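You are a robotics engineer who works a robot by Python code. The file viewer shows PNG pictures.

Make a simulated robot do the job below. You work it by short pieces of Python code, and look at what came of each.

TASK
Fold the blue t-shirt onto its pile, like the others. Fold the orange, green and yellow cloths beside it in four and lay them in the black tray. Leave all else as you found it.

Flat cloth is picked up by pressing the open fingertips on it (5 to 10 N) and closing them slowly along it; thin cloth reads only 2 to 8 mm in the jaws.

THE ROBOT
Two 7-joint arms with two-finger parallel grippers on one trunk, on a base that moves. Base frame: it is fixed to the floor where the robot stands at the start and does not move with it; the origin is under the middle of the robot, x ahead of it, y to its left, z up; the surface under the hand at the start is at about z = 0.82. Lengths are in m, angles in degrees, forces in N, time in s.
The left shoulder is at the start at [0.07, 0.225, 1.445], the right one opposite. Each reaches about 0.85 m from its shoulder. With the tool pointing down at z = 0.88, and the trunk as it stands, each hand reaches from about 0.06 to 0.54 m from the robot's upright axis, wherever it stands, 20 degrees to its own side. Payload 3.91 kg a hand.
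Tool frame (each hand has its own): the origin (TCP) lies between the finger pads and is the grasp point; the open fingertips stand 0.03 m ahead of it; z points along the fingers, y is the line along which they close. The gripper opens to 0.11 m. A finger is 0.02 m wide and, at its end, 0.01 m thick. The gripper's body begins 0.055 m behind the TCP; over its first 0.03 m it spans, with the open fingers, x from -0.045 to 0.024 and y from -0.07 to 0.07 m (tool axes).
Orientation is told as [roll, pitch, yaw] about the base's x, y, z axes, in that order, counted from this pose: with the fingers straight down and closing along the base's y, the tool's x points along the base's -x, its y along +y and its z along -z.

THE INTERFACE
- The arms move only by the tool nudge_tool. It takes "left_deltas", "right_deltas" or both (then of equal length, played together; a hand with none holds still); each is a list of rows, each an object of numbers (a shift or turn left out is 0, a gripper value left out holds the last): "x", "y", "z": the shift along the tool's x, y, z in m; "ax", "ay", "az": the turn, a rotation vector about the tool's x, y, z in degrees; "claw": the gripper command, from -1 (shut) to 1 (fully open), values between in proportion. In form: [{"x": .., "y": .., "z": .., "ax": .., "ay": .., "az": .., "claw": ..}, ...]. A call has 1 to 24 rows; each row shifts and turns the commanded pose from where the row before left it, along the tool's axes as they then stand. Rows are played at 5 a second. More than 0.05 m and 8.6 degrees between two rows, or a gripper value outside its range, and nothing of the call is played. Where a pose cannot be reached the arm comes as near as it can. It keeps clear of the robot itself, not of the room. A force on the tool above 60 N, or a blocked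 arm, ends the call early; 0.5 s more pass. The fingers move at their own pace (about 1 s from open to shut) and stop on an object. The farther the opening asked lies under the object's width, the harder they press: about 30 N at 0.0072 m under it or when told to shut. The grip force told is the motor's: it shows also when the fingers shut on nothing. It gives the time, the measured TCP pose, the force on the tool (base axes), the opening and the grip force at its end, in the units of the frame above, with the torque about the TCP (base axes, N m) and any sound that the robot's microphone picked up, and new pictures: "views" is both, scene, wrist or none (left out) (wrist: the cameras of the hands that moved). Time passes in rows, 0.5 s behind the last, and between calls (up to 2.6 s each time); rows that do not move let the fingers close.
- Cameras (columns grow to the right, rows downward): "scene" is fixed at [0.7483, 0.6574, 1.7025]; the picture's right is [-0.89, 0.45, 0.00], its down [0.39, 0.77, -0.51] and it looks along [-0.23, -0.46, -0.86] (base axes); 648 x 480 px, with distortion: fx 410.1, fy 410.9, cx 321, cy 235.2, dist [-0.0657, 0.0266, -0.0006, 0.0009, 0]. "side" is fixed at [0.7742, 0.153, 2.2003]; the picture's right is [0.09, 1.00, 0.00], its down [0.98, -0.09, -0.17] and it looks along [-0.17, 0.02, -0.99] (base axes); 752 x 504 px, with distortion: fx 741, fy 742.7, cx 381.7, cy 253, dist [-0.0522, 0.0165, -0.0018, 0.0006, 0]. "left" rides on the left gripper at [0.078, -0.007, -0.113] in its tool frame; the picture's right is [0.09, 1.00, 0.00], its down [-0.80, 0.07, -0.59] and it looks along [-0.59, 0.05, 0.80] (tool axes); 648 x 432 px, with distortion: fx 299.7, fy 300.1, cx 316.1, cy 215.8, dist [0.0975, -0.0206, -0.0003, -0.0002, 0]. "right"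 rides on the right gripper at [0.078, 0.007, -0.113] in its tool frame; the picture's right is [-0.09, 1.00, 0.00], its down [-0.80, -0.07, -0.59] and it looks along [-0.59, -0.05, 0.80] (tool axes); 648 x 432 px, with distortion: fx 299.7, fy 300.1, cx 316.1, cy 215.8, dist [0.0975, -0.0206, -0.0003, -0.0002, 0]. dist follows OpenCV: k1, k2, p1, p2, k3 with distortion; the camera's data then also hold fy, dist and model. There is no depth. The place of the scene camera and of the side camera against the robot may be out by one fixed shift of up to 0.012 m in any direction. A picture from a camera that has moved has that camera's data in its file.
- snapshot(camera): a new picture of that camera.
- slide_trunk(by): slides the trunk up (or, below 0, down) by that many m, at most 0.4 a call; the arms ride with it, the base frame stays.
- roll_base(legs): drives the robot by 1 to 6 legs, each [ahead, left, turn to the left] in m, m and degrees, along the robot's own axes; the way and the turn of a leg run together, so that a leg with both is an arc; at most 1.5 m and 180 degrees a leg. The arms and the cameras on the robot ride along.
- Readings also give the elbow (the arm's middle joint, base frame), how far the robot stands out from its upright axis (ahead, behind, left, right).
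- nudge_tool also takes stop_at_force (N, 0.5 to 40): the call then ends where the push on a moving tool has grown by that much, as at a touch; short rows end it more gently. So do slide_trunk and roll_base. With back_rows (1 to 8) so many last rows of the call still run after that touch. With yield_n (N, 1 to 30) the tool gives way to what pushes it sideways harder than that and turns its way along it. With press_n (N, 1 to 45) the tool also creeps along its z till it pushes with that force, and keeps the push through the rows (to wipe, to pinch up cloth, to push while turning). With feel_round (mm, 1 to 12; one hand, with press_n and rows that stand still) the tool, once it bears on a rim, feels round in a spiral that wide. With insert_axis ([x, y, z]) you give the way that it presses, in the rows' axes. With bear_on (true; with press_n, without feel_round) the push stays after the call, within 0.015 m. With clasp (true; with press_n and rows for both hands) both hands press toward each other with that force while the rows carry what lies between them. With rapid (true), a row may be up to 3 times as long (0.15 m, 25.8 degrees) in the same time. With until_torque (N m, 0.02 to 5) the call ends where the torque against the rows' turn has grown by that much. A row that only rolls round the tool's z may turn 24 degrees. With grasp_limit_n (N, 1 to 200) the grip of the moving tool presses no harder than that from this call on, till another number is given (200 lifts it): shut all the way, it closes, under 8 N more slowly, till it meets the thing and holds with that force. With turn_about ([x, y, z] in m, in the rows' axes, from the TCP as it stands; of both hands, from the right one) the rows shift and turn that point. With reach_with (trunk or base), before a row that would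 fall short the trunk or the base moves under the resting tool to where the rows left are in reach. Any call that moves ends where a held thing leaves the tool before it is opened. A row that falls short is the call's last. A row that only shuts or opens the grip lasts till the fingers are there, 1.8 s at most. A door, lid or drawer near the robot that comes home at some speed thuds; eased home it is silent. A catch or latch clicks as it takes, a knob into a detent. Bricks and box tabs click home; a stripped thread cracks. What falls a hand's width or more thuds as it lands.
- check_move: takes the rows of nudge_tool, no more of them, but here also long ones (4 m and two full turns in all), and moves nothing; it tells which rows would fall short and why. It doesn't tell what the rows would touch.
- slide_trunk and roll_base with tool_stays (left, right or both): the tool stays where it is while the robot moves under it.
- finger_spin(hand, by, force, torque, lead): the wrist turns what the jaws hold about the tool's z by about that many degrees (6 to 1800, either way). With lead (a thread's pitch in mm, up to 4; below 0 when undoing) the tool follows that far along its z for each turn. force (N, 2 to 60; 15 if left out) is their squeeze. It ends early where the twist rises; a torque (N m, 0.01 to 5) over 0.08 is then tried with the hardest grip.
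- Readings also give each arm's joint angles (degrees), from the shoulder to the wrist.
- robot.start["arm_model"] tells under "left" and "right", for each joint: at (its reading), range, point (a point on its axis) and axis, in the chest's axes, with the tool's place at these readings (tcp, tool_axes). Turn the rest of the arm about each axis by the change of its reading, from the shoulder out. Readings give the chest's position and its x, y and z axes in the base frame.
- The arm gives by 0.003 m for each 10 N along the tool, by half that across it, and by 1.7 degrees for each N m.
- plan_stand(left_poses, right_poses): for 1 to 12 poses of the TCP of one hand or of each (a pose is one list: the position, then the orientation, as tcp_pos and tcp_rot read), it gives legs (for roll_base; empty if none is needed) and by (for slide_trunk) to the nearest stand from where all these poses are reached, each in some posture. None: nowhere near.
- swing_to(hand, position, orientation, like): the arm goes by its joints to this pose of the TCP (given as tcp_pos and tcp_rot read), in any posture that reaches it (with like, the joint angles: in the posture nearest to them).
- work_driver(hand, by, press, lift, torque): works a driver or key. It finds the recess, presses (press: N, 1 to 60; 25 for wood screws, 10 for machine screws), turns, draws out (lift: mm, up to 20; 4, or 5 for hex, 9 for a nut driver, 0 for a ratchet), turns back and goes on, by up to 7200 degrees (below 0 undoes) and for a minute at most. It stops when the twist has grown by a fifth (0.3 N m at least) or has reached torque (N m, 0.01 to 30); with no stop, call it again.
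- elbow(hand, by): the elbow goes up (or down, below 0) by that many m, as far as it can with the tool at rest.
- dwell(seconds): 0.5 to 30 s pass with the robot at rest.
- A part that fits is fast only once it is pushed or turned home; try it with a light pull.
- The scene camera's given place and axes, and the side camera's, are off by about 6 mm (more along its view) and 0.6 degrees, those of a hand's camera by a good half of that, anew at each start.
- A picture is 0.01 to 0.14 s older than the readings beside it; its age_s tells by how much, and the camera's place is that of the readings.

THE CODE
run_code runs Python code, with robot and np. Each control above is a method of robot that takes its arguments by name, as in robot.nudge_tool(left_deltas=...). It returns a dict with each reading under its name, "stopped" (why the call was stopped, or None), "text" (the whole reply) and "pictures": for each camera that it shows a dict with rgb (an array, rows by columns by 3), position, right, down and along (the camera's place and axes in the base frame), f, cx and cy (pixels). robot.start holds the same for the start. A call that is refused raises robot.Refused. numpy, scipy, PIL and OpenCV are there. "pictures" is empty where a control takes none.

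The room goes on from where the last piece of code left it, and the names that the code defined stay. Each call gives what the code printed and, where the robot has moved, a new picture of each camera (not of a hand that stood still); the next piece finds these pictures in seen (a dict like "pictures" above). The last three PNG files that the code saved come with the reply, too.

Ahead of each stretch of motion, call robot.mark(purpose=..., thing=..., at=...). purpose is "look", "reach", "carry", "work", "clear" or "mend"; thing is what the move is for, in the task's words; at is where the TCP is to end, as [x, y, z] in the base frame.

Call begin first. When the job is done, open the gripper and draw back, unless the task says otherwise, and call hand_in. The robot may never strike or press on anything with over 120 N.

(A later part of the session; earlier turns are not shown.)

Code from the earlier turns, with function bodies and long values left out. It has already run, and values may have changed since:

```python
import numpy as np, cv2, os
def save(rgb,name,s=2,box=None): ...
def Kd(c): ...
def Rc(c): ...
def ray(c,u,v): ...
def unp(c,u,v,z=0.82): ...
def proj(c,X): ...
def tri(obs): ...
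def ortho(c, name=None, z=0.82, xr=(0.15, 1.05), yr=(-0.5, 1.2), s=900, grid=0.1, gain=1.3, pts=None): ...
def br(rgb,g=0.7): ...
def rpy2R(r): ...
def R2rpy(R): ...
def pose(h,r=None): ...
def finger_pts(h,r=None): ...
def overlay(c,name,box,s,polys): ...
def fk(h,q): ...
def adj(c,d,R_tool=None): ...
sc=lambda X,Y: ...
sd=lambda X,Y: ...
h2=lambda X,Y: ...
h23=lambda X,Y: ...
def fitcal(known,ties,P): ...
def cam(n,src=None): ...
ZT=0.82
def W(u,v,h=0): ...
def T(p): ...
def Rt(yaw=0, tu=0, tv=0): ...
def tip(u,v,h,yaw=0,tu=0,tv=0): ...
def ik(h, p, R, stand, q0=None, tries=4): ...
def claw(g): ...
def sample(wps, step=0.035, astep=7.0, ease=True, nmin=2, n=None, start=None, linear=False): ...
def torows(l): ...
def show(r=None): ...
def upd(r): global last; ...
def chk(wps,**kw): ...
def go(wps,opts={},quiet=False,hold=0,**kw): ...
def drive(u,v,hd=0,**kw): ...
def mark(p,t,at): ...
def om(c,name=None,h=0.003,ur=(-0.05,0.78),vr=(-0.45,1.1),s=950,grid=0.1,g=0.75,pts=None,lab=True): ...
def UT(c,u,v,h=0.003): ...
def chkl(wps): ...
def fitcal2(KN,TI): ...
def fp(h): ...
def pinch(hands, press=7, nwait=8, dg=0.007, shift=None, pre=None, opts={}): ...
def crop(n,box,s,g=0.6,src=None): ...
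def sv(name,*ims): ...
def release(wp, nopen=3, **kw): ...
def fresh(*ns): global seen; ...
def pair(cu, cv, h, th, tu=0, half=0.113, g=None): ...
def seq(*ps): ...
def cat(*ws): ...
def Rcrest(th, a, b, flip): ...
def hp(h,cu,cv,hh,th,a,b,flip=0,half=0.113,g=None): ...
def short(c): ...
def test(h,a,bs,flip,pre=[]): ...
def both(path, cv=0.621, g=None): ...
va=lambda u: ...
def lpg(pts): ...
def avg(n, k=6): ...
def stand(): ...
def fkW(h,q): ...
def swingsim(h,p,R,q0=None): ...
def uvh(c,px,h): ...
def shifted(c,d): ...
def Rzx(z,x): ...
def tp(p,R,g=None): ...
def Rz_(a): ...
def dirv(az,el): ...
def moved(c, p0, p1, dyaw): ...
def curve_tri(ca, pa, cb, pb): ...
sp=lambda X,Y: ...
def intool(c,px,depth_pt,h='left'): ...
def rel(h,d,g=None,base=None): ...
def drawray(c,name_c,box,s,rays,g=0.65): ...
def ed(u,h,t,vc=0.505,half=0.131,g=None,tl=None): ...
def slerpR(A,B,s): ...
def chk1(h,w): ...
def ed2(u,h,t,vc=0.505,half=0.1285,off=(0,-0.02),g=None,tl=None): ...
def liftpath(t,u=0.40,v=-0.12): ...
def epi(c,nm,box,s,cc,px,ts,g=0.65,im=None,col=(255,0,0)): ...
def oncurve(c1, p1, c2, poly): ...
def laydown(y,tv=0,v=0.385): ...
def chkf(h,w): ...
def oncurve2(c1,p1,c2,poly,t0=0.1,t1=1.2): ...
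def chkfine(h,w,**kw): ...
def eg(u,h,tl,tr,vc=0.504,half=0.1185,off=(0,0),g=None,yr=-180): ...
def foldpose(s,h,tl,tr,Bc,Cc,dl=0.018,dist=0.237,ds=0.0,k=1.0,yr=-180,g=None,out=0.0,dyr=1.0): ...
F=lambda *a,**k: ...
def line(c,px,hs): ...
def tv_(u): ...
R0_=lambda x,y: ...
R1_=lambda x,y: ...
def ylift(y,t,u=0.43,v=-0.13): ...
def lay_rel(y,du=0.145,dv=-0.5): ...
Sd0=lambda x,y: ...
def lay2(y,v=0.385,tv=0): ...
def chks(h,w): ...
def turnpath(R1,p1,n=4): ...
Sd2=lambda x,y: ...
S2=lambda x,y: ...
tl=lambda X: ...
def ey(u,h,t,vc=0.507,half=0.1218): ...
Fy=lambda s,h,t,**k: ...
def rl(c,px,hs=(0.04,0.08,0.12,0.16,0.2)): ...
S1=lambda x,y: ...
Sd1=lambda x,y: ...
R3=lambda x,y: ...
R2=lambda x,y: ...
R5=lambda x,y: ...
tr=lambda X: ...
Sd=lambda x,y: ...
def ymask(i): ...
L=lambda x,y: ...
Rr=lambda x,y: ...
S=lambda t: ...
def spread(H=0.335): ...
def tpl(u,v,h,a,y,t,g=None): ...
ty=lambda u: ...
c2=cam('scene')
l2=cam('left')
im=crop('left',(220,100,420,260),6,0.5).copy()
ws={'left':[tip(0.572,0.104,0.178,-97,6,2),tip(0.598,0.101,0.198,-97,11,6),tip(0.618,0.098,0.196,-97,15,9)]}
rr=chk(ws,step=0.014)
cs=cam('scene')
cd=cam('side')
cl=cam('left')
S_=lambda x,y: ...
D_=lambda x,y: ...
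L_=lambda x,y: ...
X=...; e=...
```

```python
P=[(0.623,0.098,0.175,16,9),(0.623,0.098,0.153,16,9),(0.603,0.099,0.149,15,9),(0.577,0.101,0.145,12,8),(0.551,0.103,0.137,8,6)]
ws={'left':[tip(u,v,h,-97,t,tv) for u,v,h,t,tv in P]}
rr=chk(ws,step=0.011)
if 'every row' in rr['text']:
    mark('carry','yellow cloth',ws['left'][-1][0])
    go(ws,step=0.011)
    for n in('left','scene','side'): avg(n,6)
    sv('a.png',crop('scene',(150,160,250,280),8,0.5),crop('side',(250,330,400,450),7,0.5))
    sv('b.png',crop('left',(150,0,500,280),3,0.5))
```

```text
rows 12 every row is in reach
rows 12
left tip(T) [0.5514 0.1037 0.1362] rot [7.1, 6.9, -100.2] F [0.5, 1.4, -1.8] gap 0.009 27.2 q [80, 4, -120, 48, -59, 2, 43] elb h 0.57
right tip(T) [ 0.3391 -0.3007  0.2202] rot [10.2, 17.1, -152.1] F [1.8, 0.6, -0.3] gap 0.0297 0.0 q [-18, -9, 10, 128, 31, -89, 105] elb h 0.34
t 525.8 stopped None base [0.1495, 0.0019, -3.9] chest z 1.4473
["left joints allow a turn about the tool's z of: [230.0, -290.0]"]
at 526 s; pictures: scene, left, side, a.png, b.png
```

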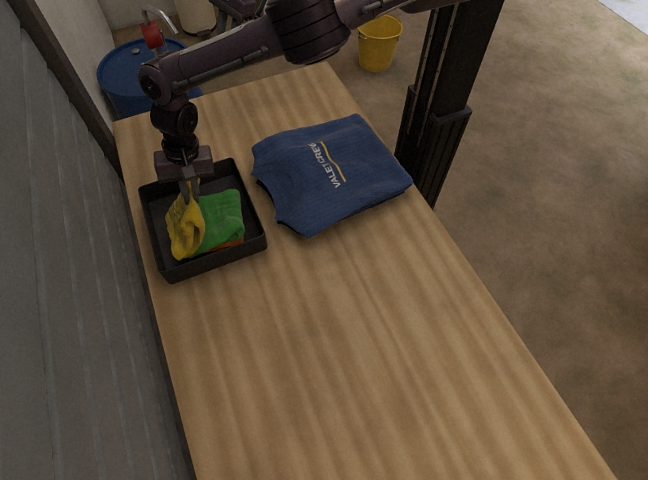

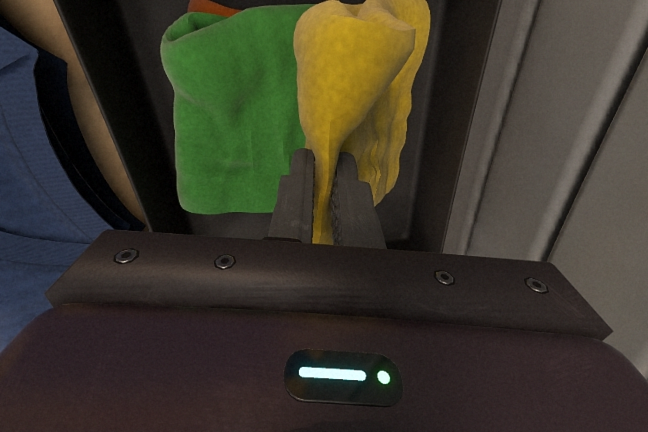

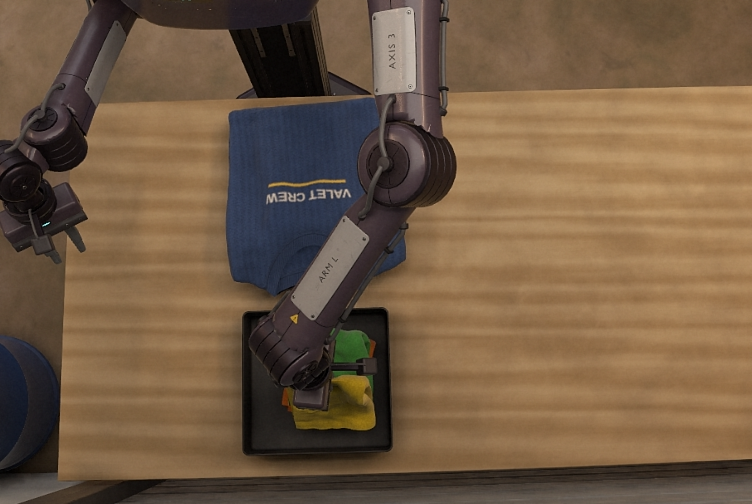

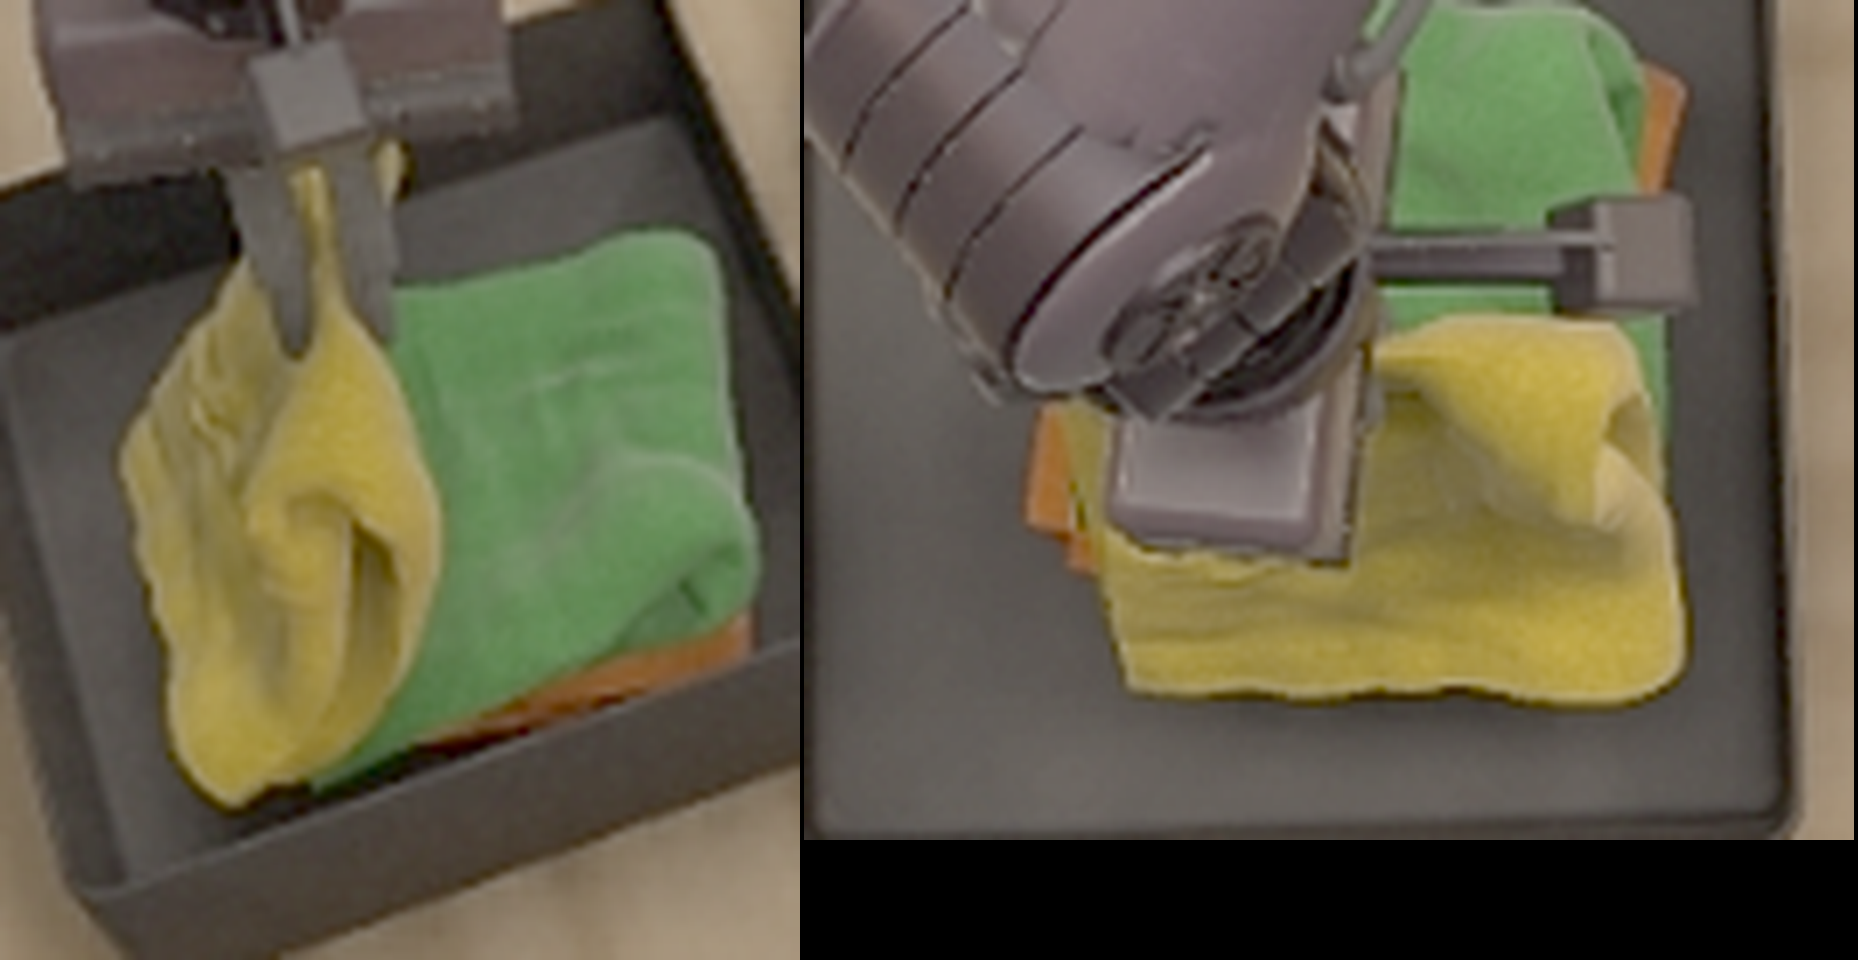

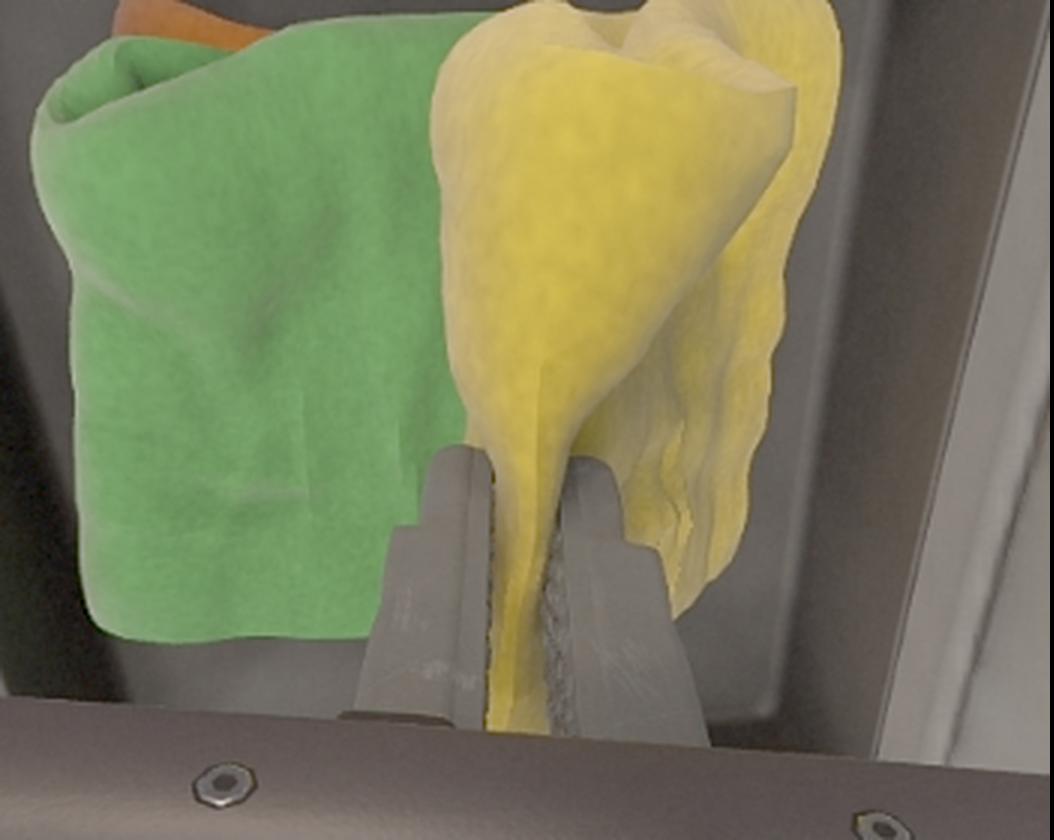

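```python
P=[(0.525,0.104,0.124,8,4,-96),(0.503,0.105,0.105,11,2,-95),(0.490,0.106,0.088,16,1,-94),(0.484,0.106,0.077,22,0,-93)]
ws={'left':[tip(u,v,h,y,t,tv) for u,v,h,t,tv,y in P]}
rr=chk(ws,step=0.011)
if 'every row' in rr['text']:
    mark('carry','yellow cloth',ws['left'][-1][0])
    go(ws,step=0.011)
    for n in('left','scene','side'): avg(n,6)
    sv('a.png',crop('scene',(150,150,270,280),7,0.5),crop('side',(250,310,400,450),6.5,0.5))
    sv('b.png',crop('left',(150,0,600,280),3,0.5))
```

```text
rows 11 every row is in reach
rows 11
left tip(T) [0.4841 0.1068 0.0772] rot [22.1, 1.3, -96.7] F [0.3, 0.9, -2.0] gap 0.009 27.6 q [75, 20, -123, 78, -38, -26, 53] elb h 0.54
right tip(T) [ 0.3391 -0.3005  0.2203] rot [10.2, 17.1, -152.1] F [2.0, 0.6, -0.3] gap 0.0297 0.0 q [-18, -9, 10, 128, 31, -89, 105] elb h 0.34
t 529.4 stopped None base [0.1495, 0.0019, -3.9] chest z 1.4468
["left joints allow a turn about the tool's z of: [240.0, -270.0]"]
at 529 s; pictures: scene, left, side, a.png, b.png
```

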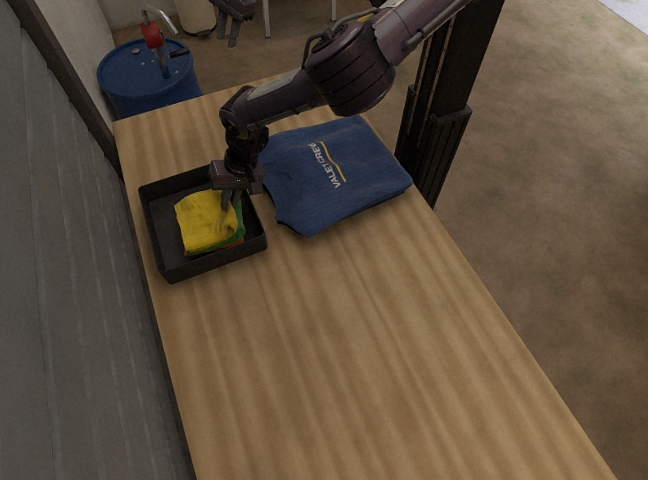

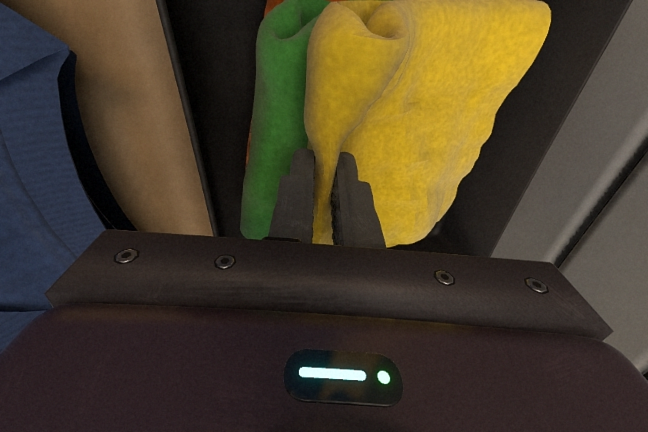

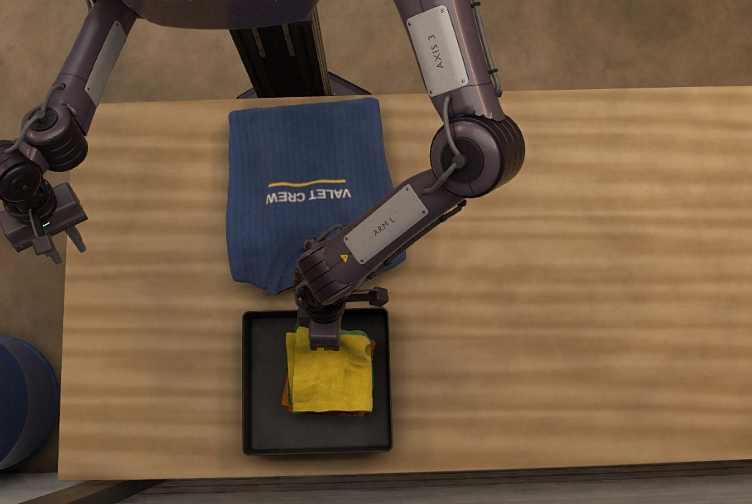

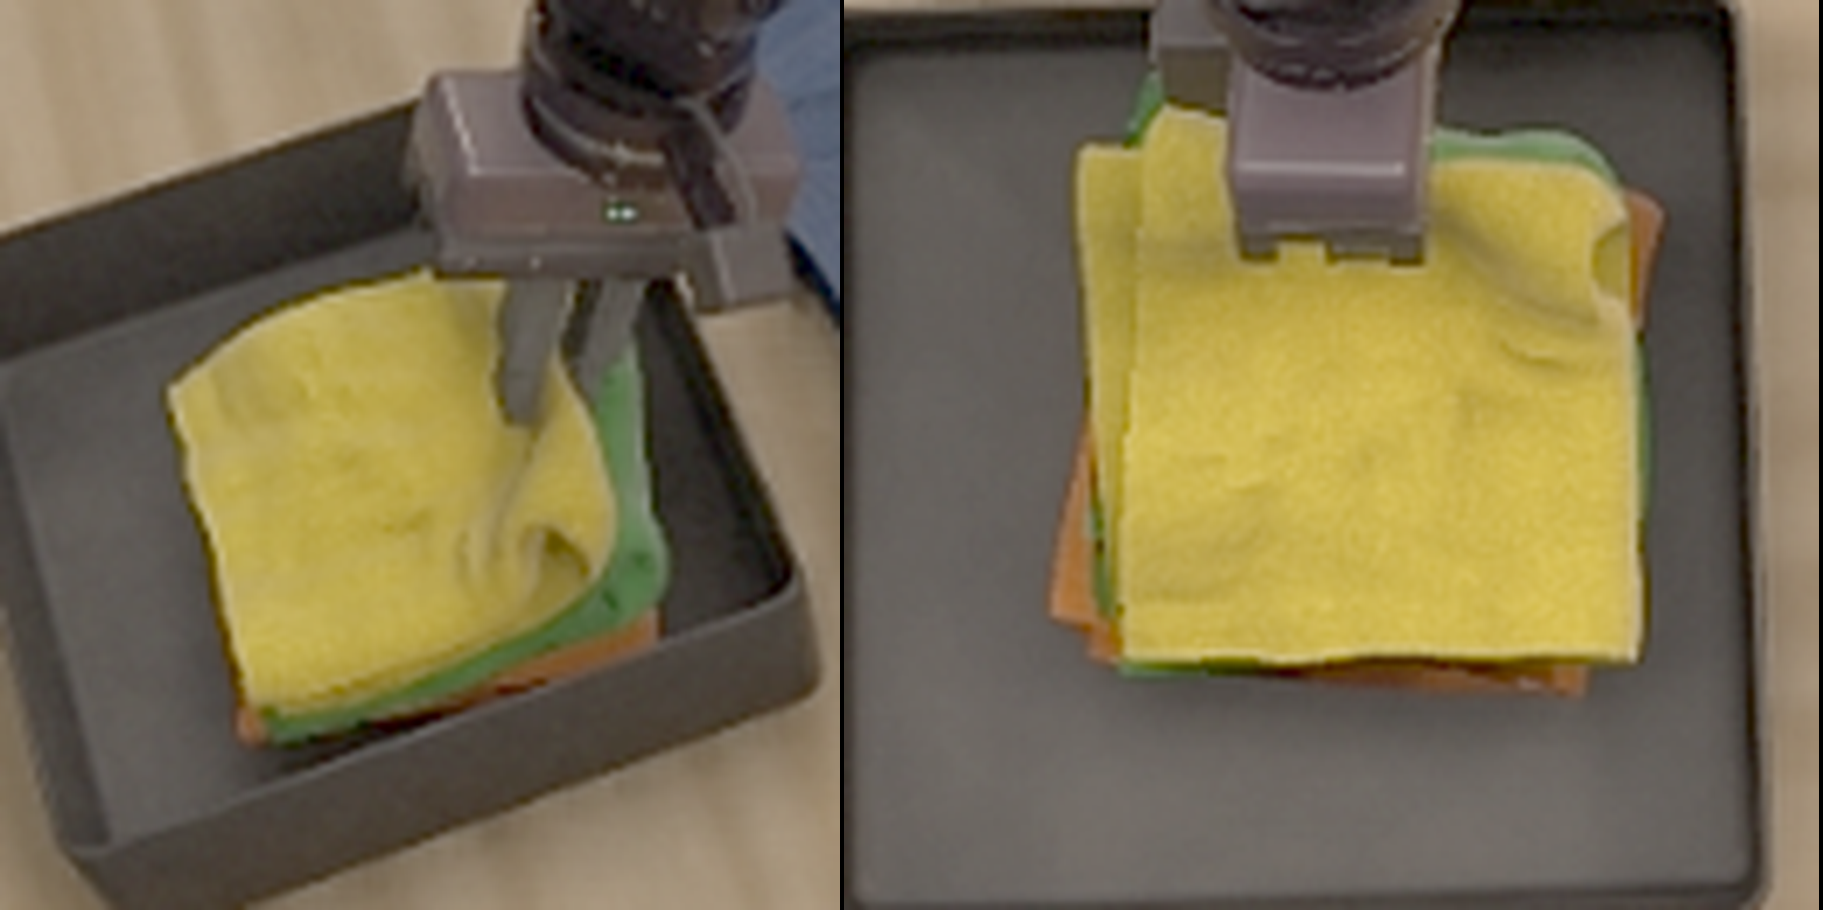

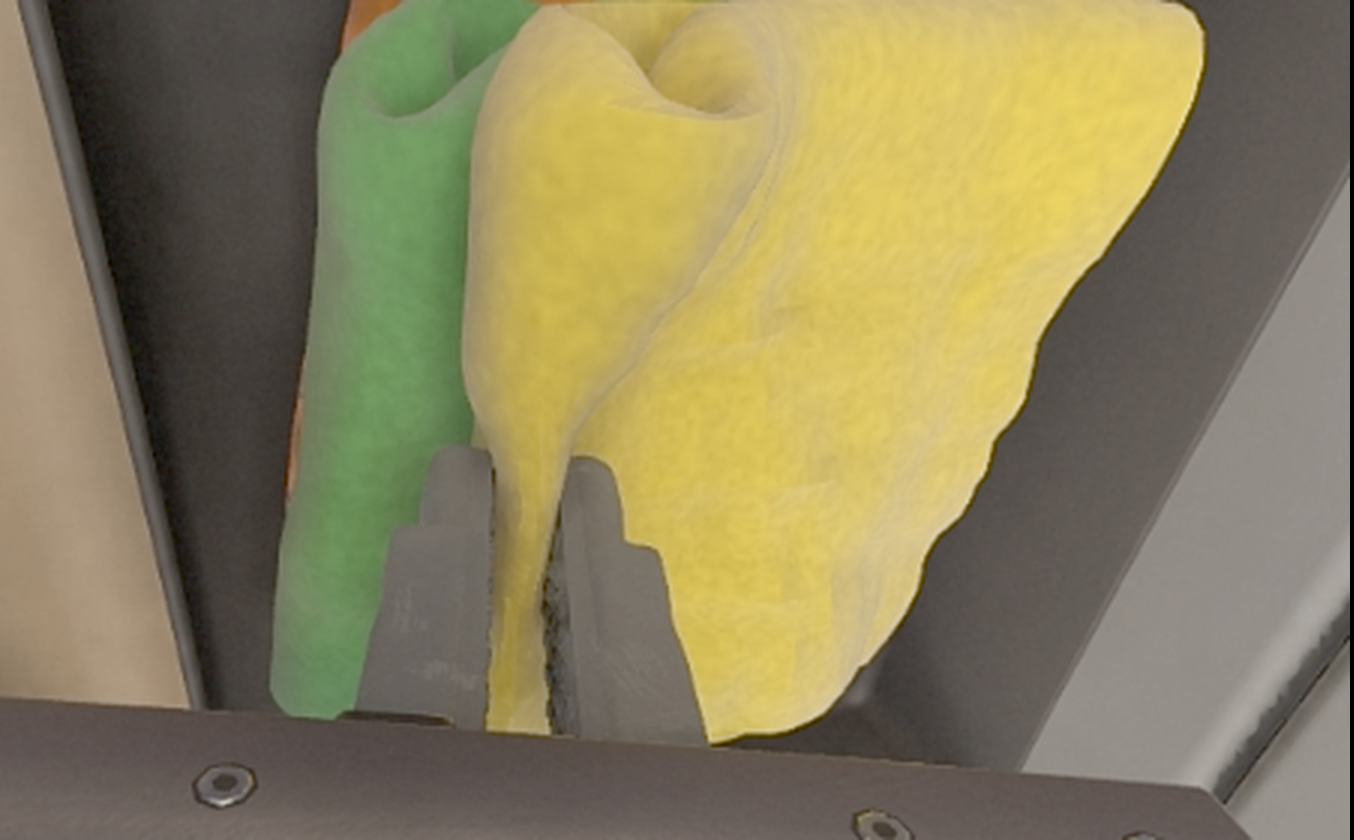

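```python
wl=[(*tip(0.481,0.106,0.079,-93,22),0.034),(*tip(0.464,0.106,0.097,-93,22),None),(*tip(0.44,0.115,0.145,-93,20),None),(*tip(0.385,0.24,0.225,-90,16),0.05),(*tip(0.35,0.36,0.25,-85,14),0.06)]
rr=chk({'left':wl},step=0.025)
if 'every row' in rr['text']:
    mark('clear','yellow cloth',wl[-1][0])
    release({'left':wl},nopen=3,step=0.022)
    for n in('left','scene','side'): avg(n,8)
    sv('a.png',crop('scene',(130,140,280,290),6,0.5),crop('side',(235,295,400,465),5.3,0.5))
    sv('b.png',crop('scene',(110,90,430,300),3),crop('side',(200,80,440,470),2.3))
```

```text
rows 17 every row is in reach
left tip(T) [0.3488 0.3596 0.249 ] rot [14.2, -1.4, -88.8] F [-0.1, 0.9, -1.2] gap 0.0608 0.0 q [101, 86, -121, 121, -60, -17, 36] elb h 0.63
right tip(T) [ 0.3389 -0.2993  0.2205] rot [10.3, 17.1, -152.1] F [1.9, 0.4, -0.1] gap 0.0297 0.1 q [-18, -9, 10, 128, 31, -89, 105] elb h 0.34
t 534.8 stopped None base [0.1495, 0.0019, -3.9] chest z 1.4473
at 535 s; pictures: scene, left, side, a.png, b.png
```

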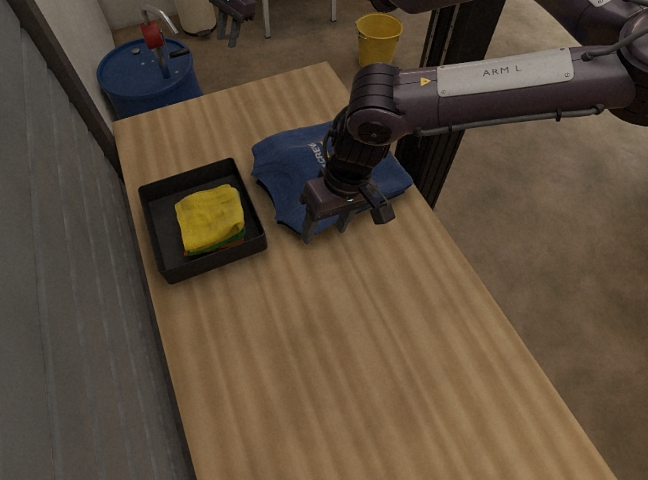

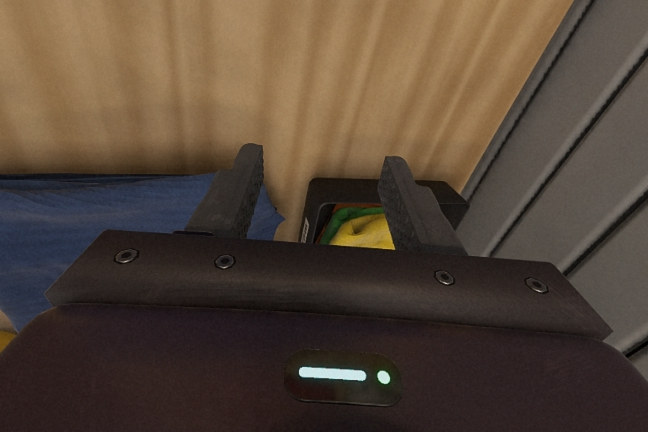

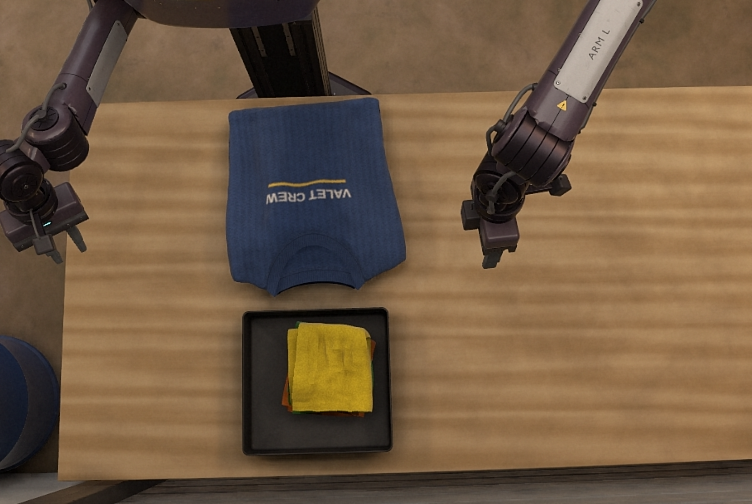

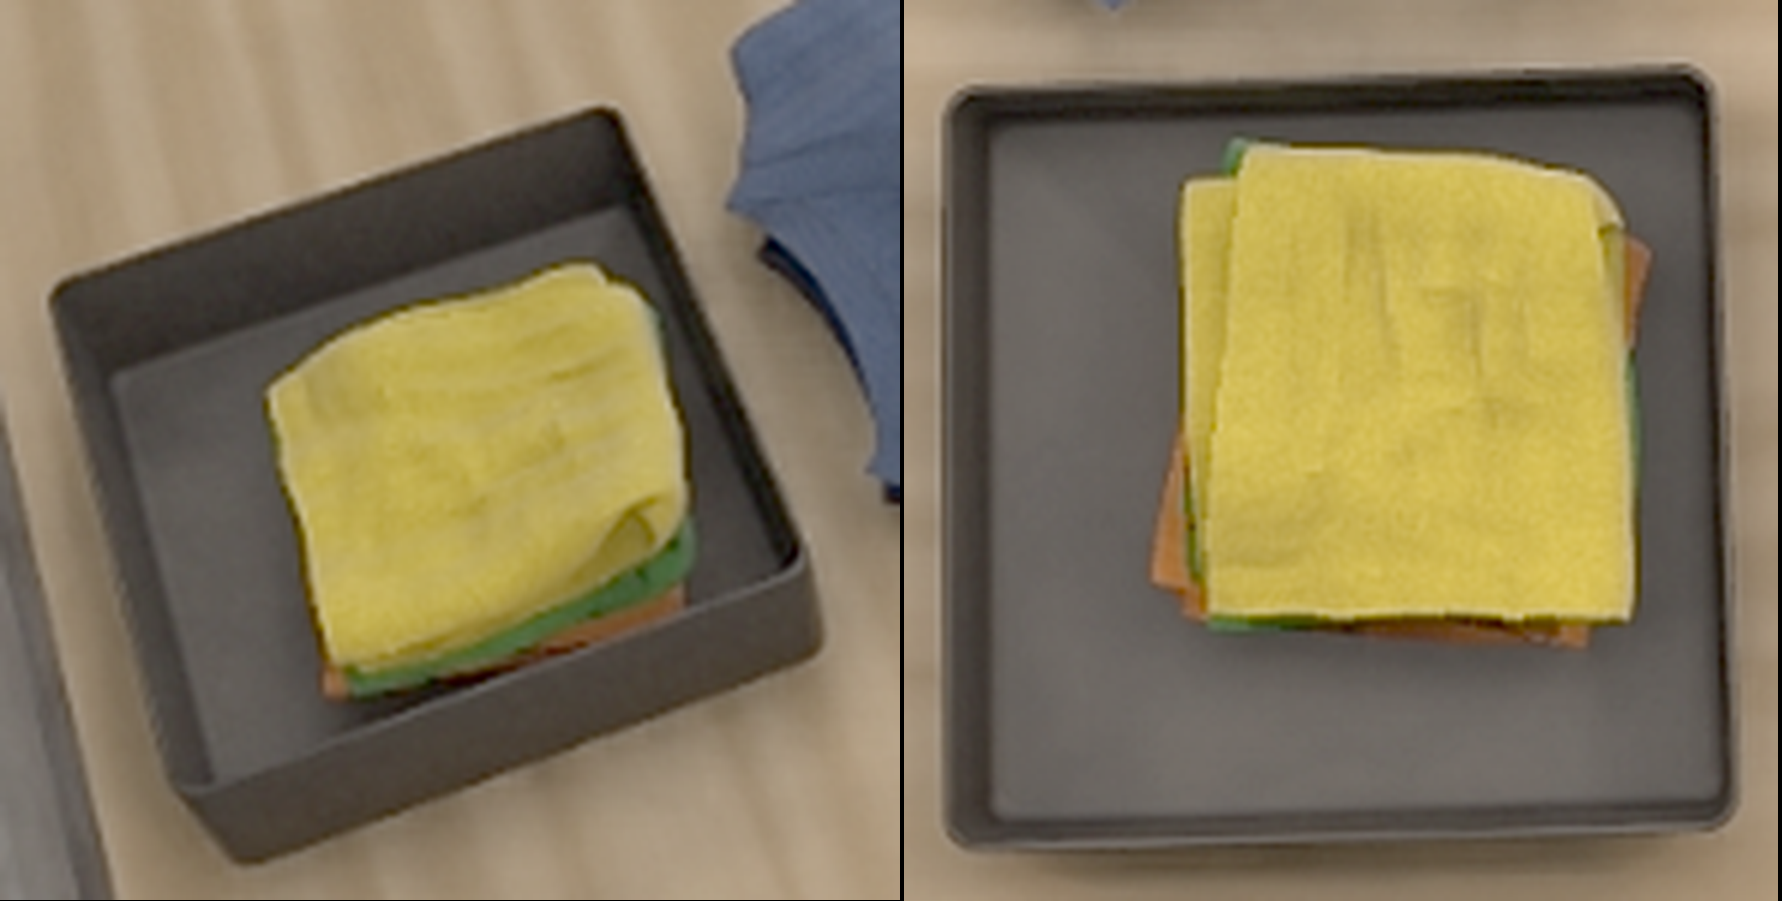

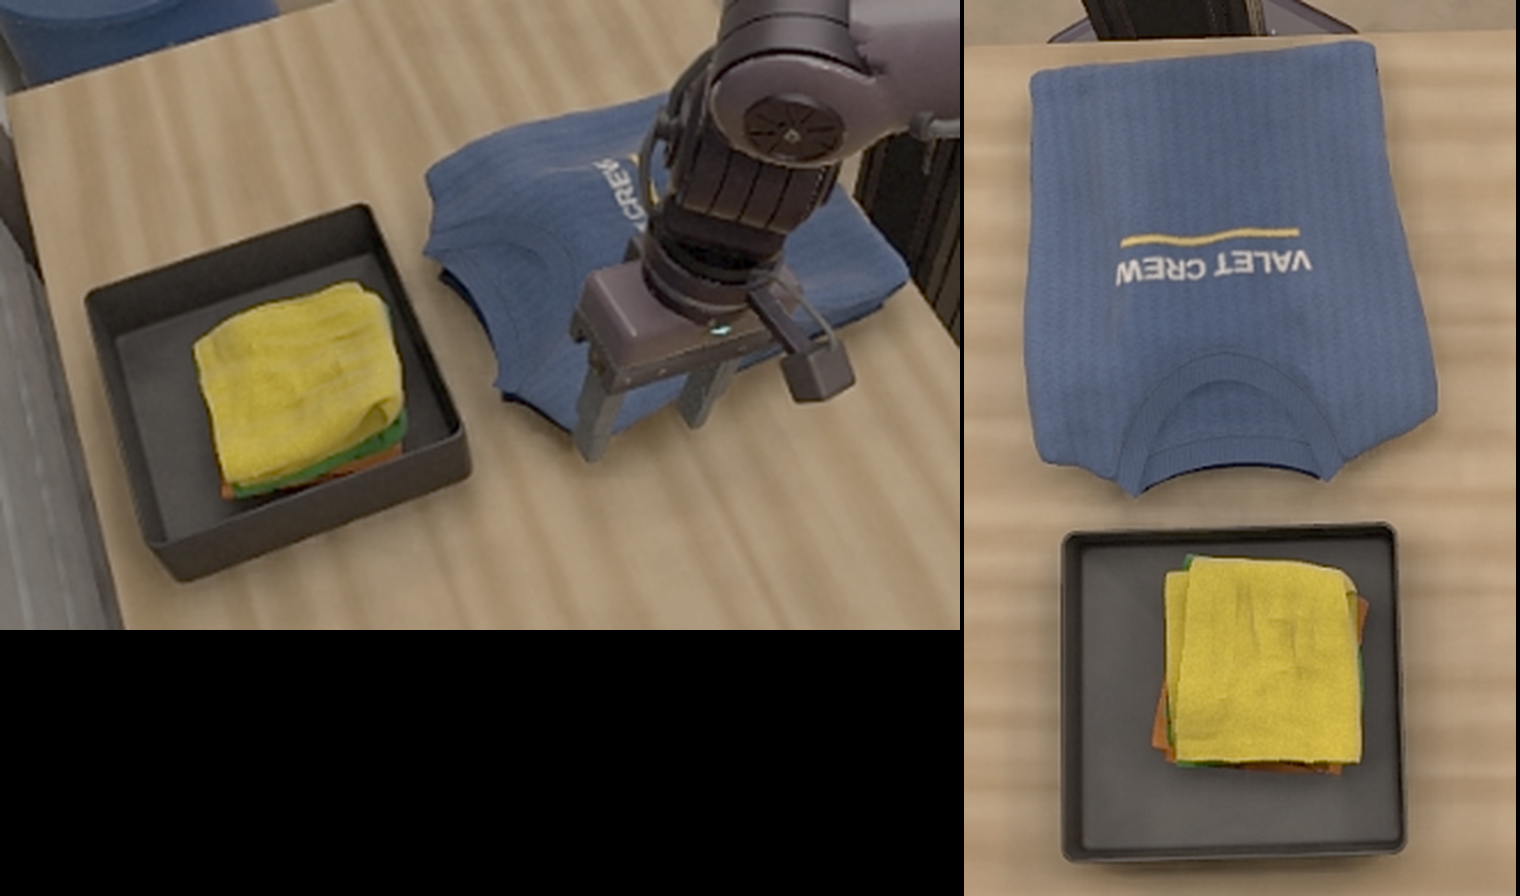

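```python
st=robot.start['pictures']
sv('a.png',crop('side',(0,0,752,504),1.25,src=st),crop('side',(0,0,752,504),1.25))
sv('b.png',crop('scene',(0,0,648,480),1.4,src=st),crop('scene',(0,0,648,480),1.4))
cs=cam('scene');cd=cam('side')
S_=lambda x,y:(130+x/6,140+y/6);D_=lambda x,y:(235+(x-904)/5.3,295+y/5.3)
for nm,a,b in[('far right',(270,392),(1208,612)),('far left',(332,662),(1630,617)),('near right',(630,290),(1248,152)),('near left',(675,495),(1590,180))]:
    X,e=tri([(cs,*S_(*a)),(cd,*D_(*b))]);print(nm,T(X).round(3),np.round(e,4))
sv('c.png',om(cam('side',st),None,0.04,(-0.02,0.72),(-0.15,0.32),1300,0.05),om(cd,None,0.06,(-0.02,0.72),(-0.15,0.32),1300,0.05))
```

```text
far right [0.599 0.037 0.058] [0.0006 0.0006]
far left [0.605 0.176 0.067] [0.0003 0.0003]
near right [0.449 0.053 0.065] [0.0003 0.0003]
near left [0.464 0.167 0.082] [0.0001 0.0001]
at 535 s; pictures: a.png, b.png, c.png
```

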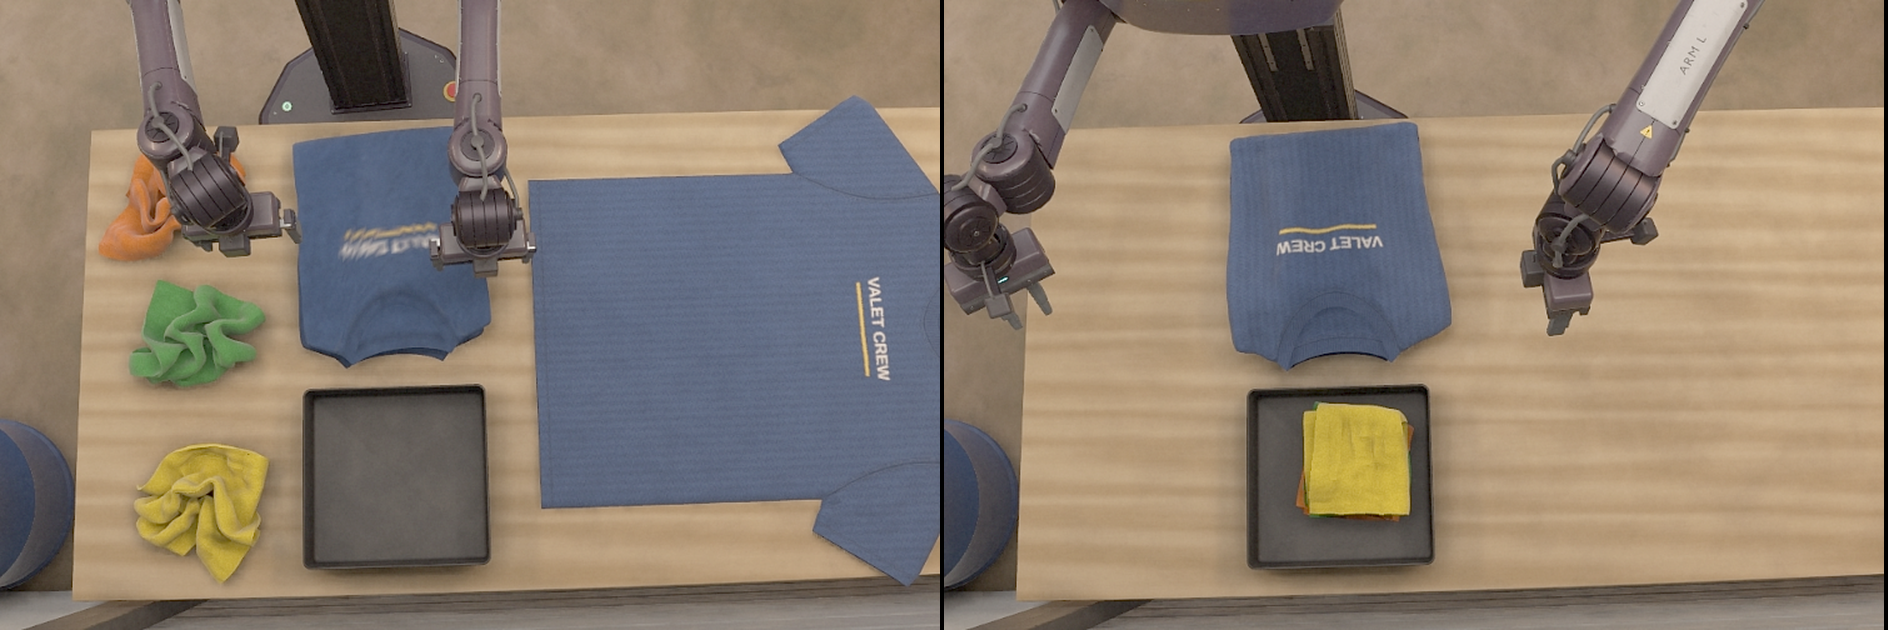

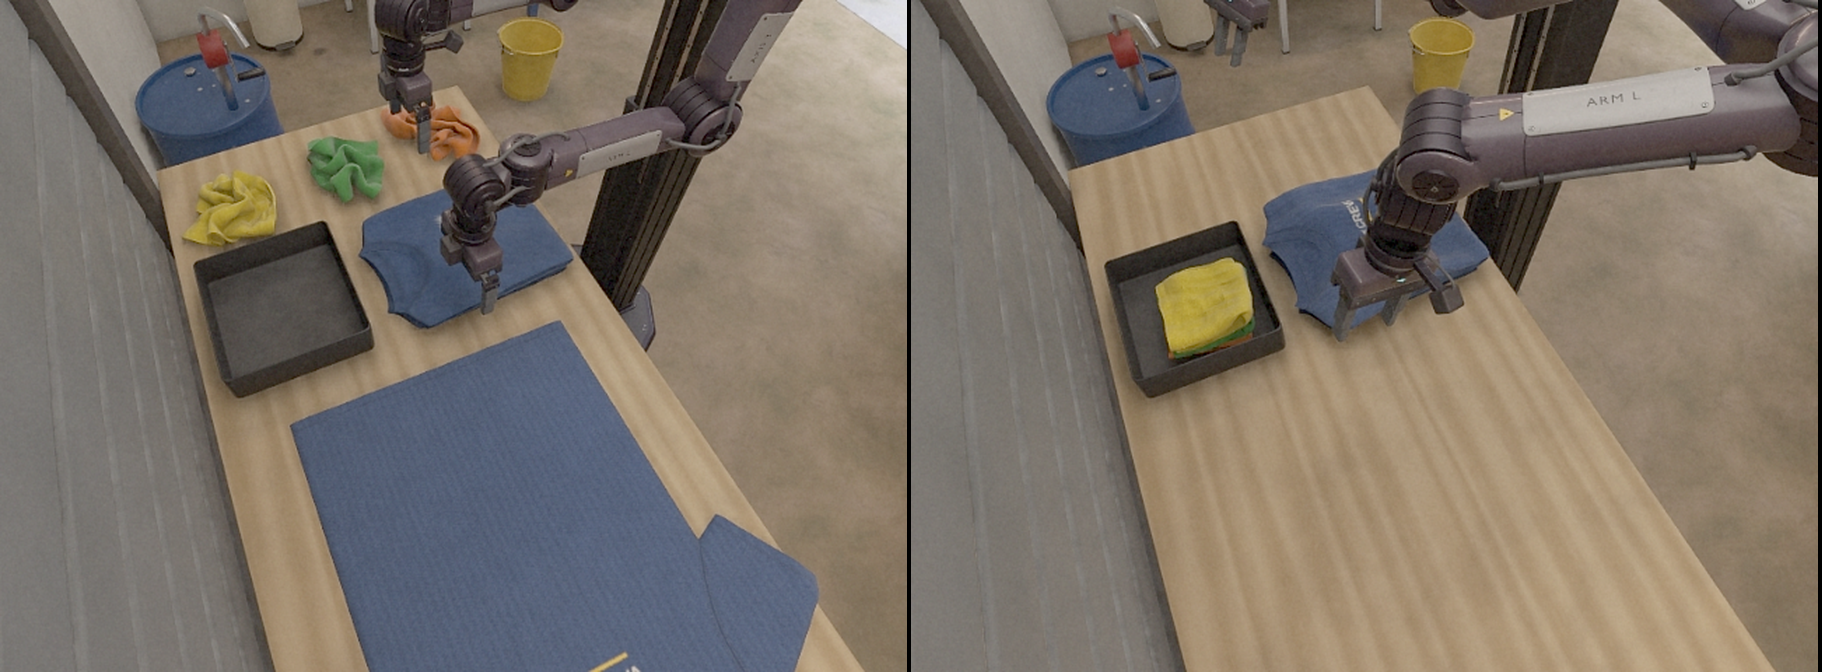

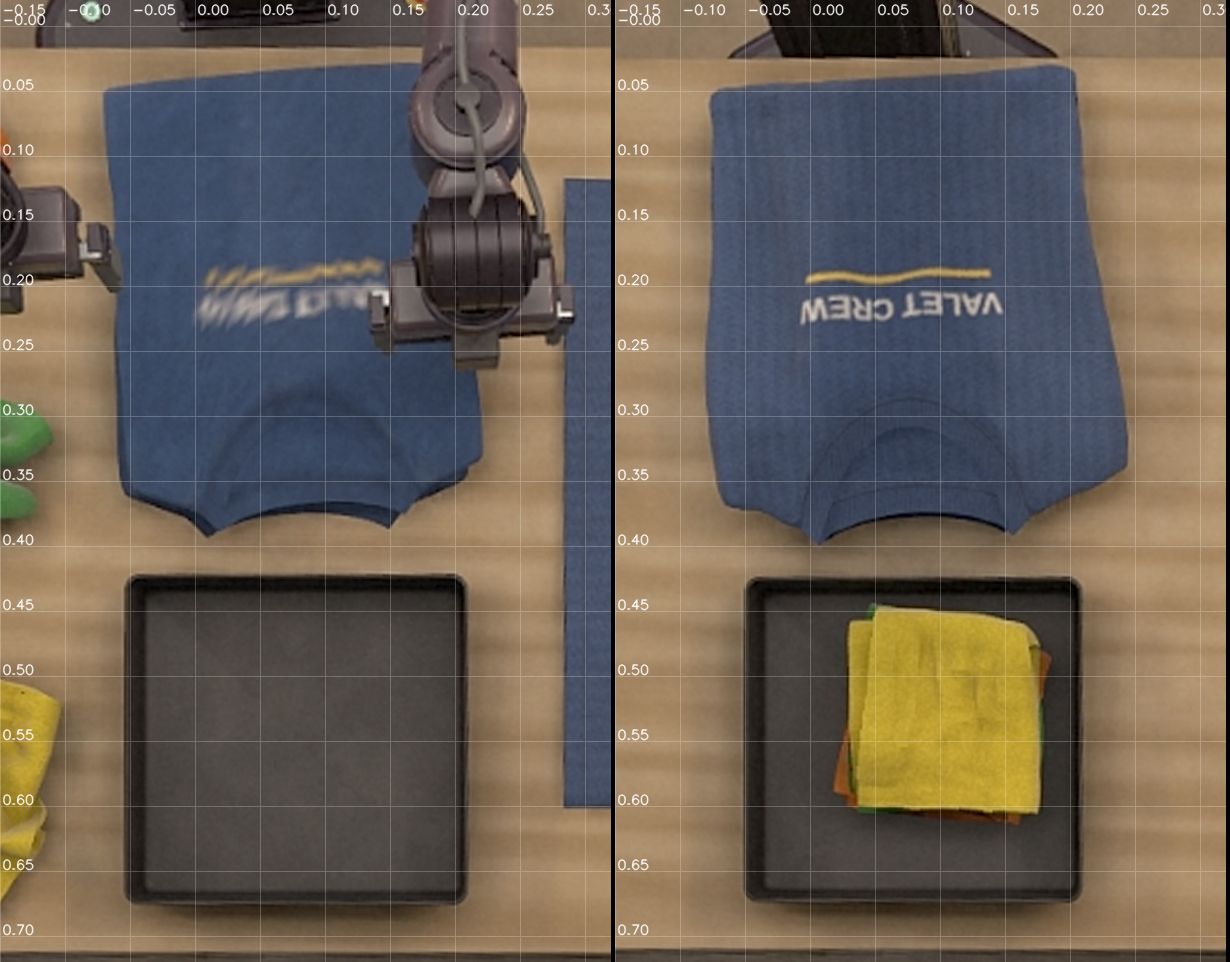

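```python
mark('clear','yellow cloth',pose('left')[0])
r=upd(robot.nudge_tool(left_deltas=[dict(claw=1.0)],right_deltas=[dict(claw=1.0)]));show()
```

```text
left tip(T) [0.3486 0.359  0.2491] rot [14.1, -1.5, -88.8] F [-0.7, 0.7, -0.7] gap 0.1095 0.1 q [101, 86, -121, 121, -60, -17, 36] elb h 0.63
right tip(T) [ 0.3384 -0.3018  0.2247] rot [10.1, 17.0, -152.1] F [0.7, 1.1, -1.2] gap 0.1098 0.0 q [-18, -8, 10, 128, 31, -90, 105] elb h 0.34
t 536.8 stopped None base [0.1495, 0.0019, -3.9] chest z 1.4473
at 537 s; pictures: scene, right, left, side
```

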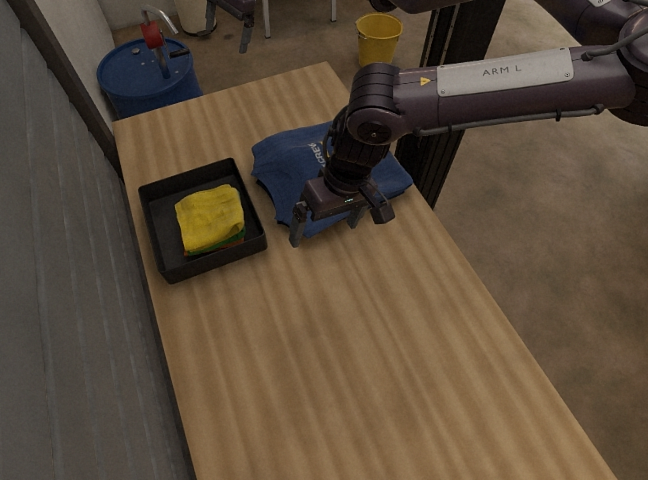

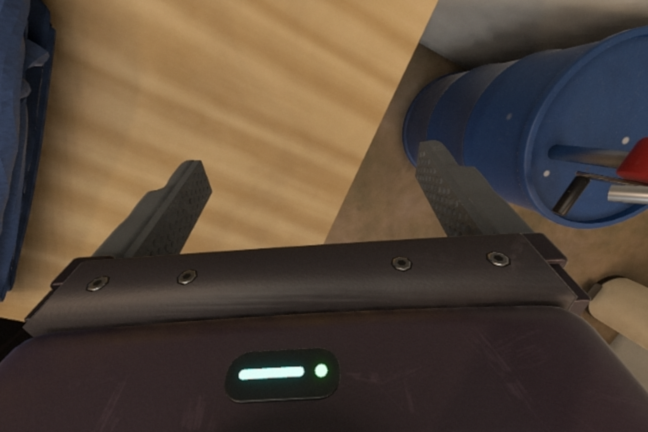

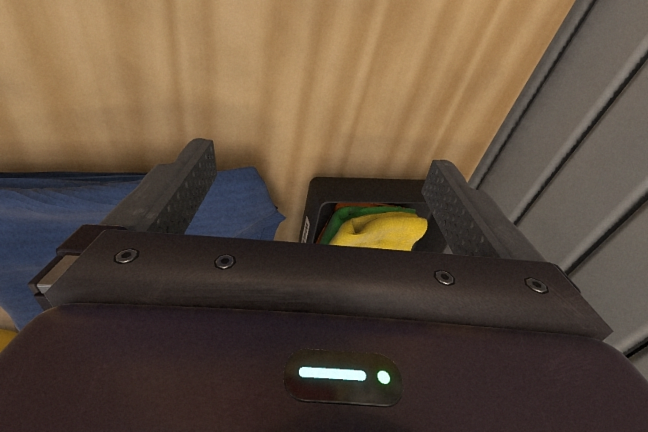

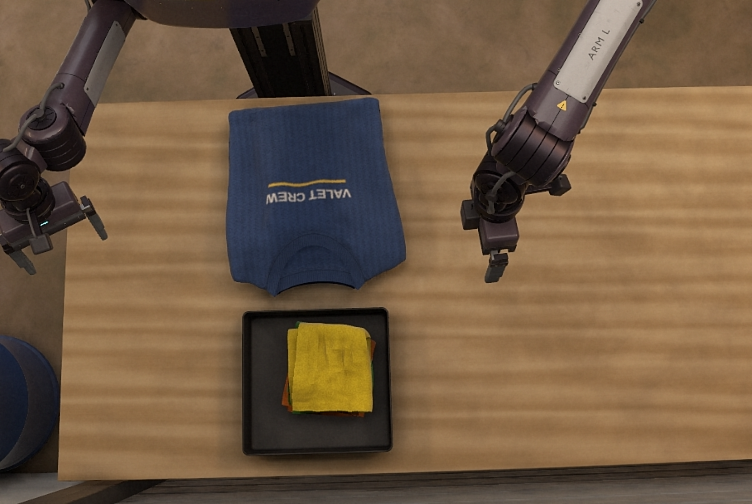

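Request:
hand_in()

```text
Handed in.
```

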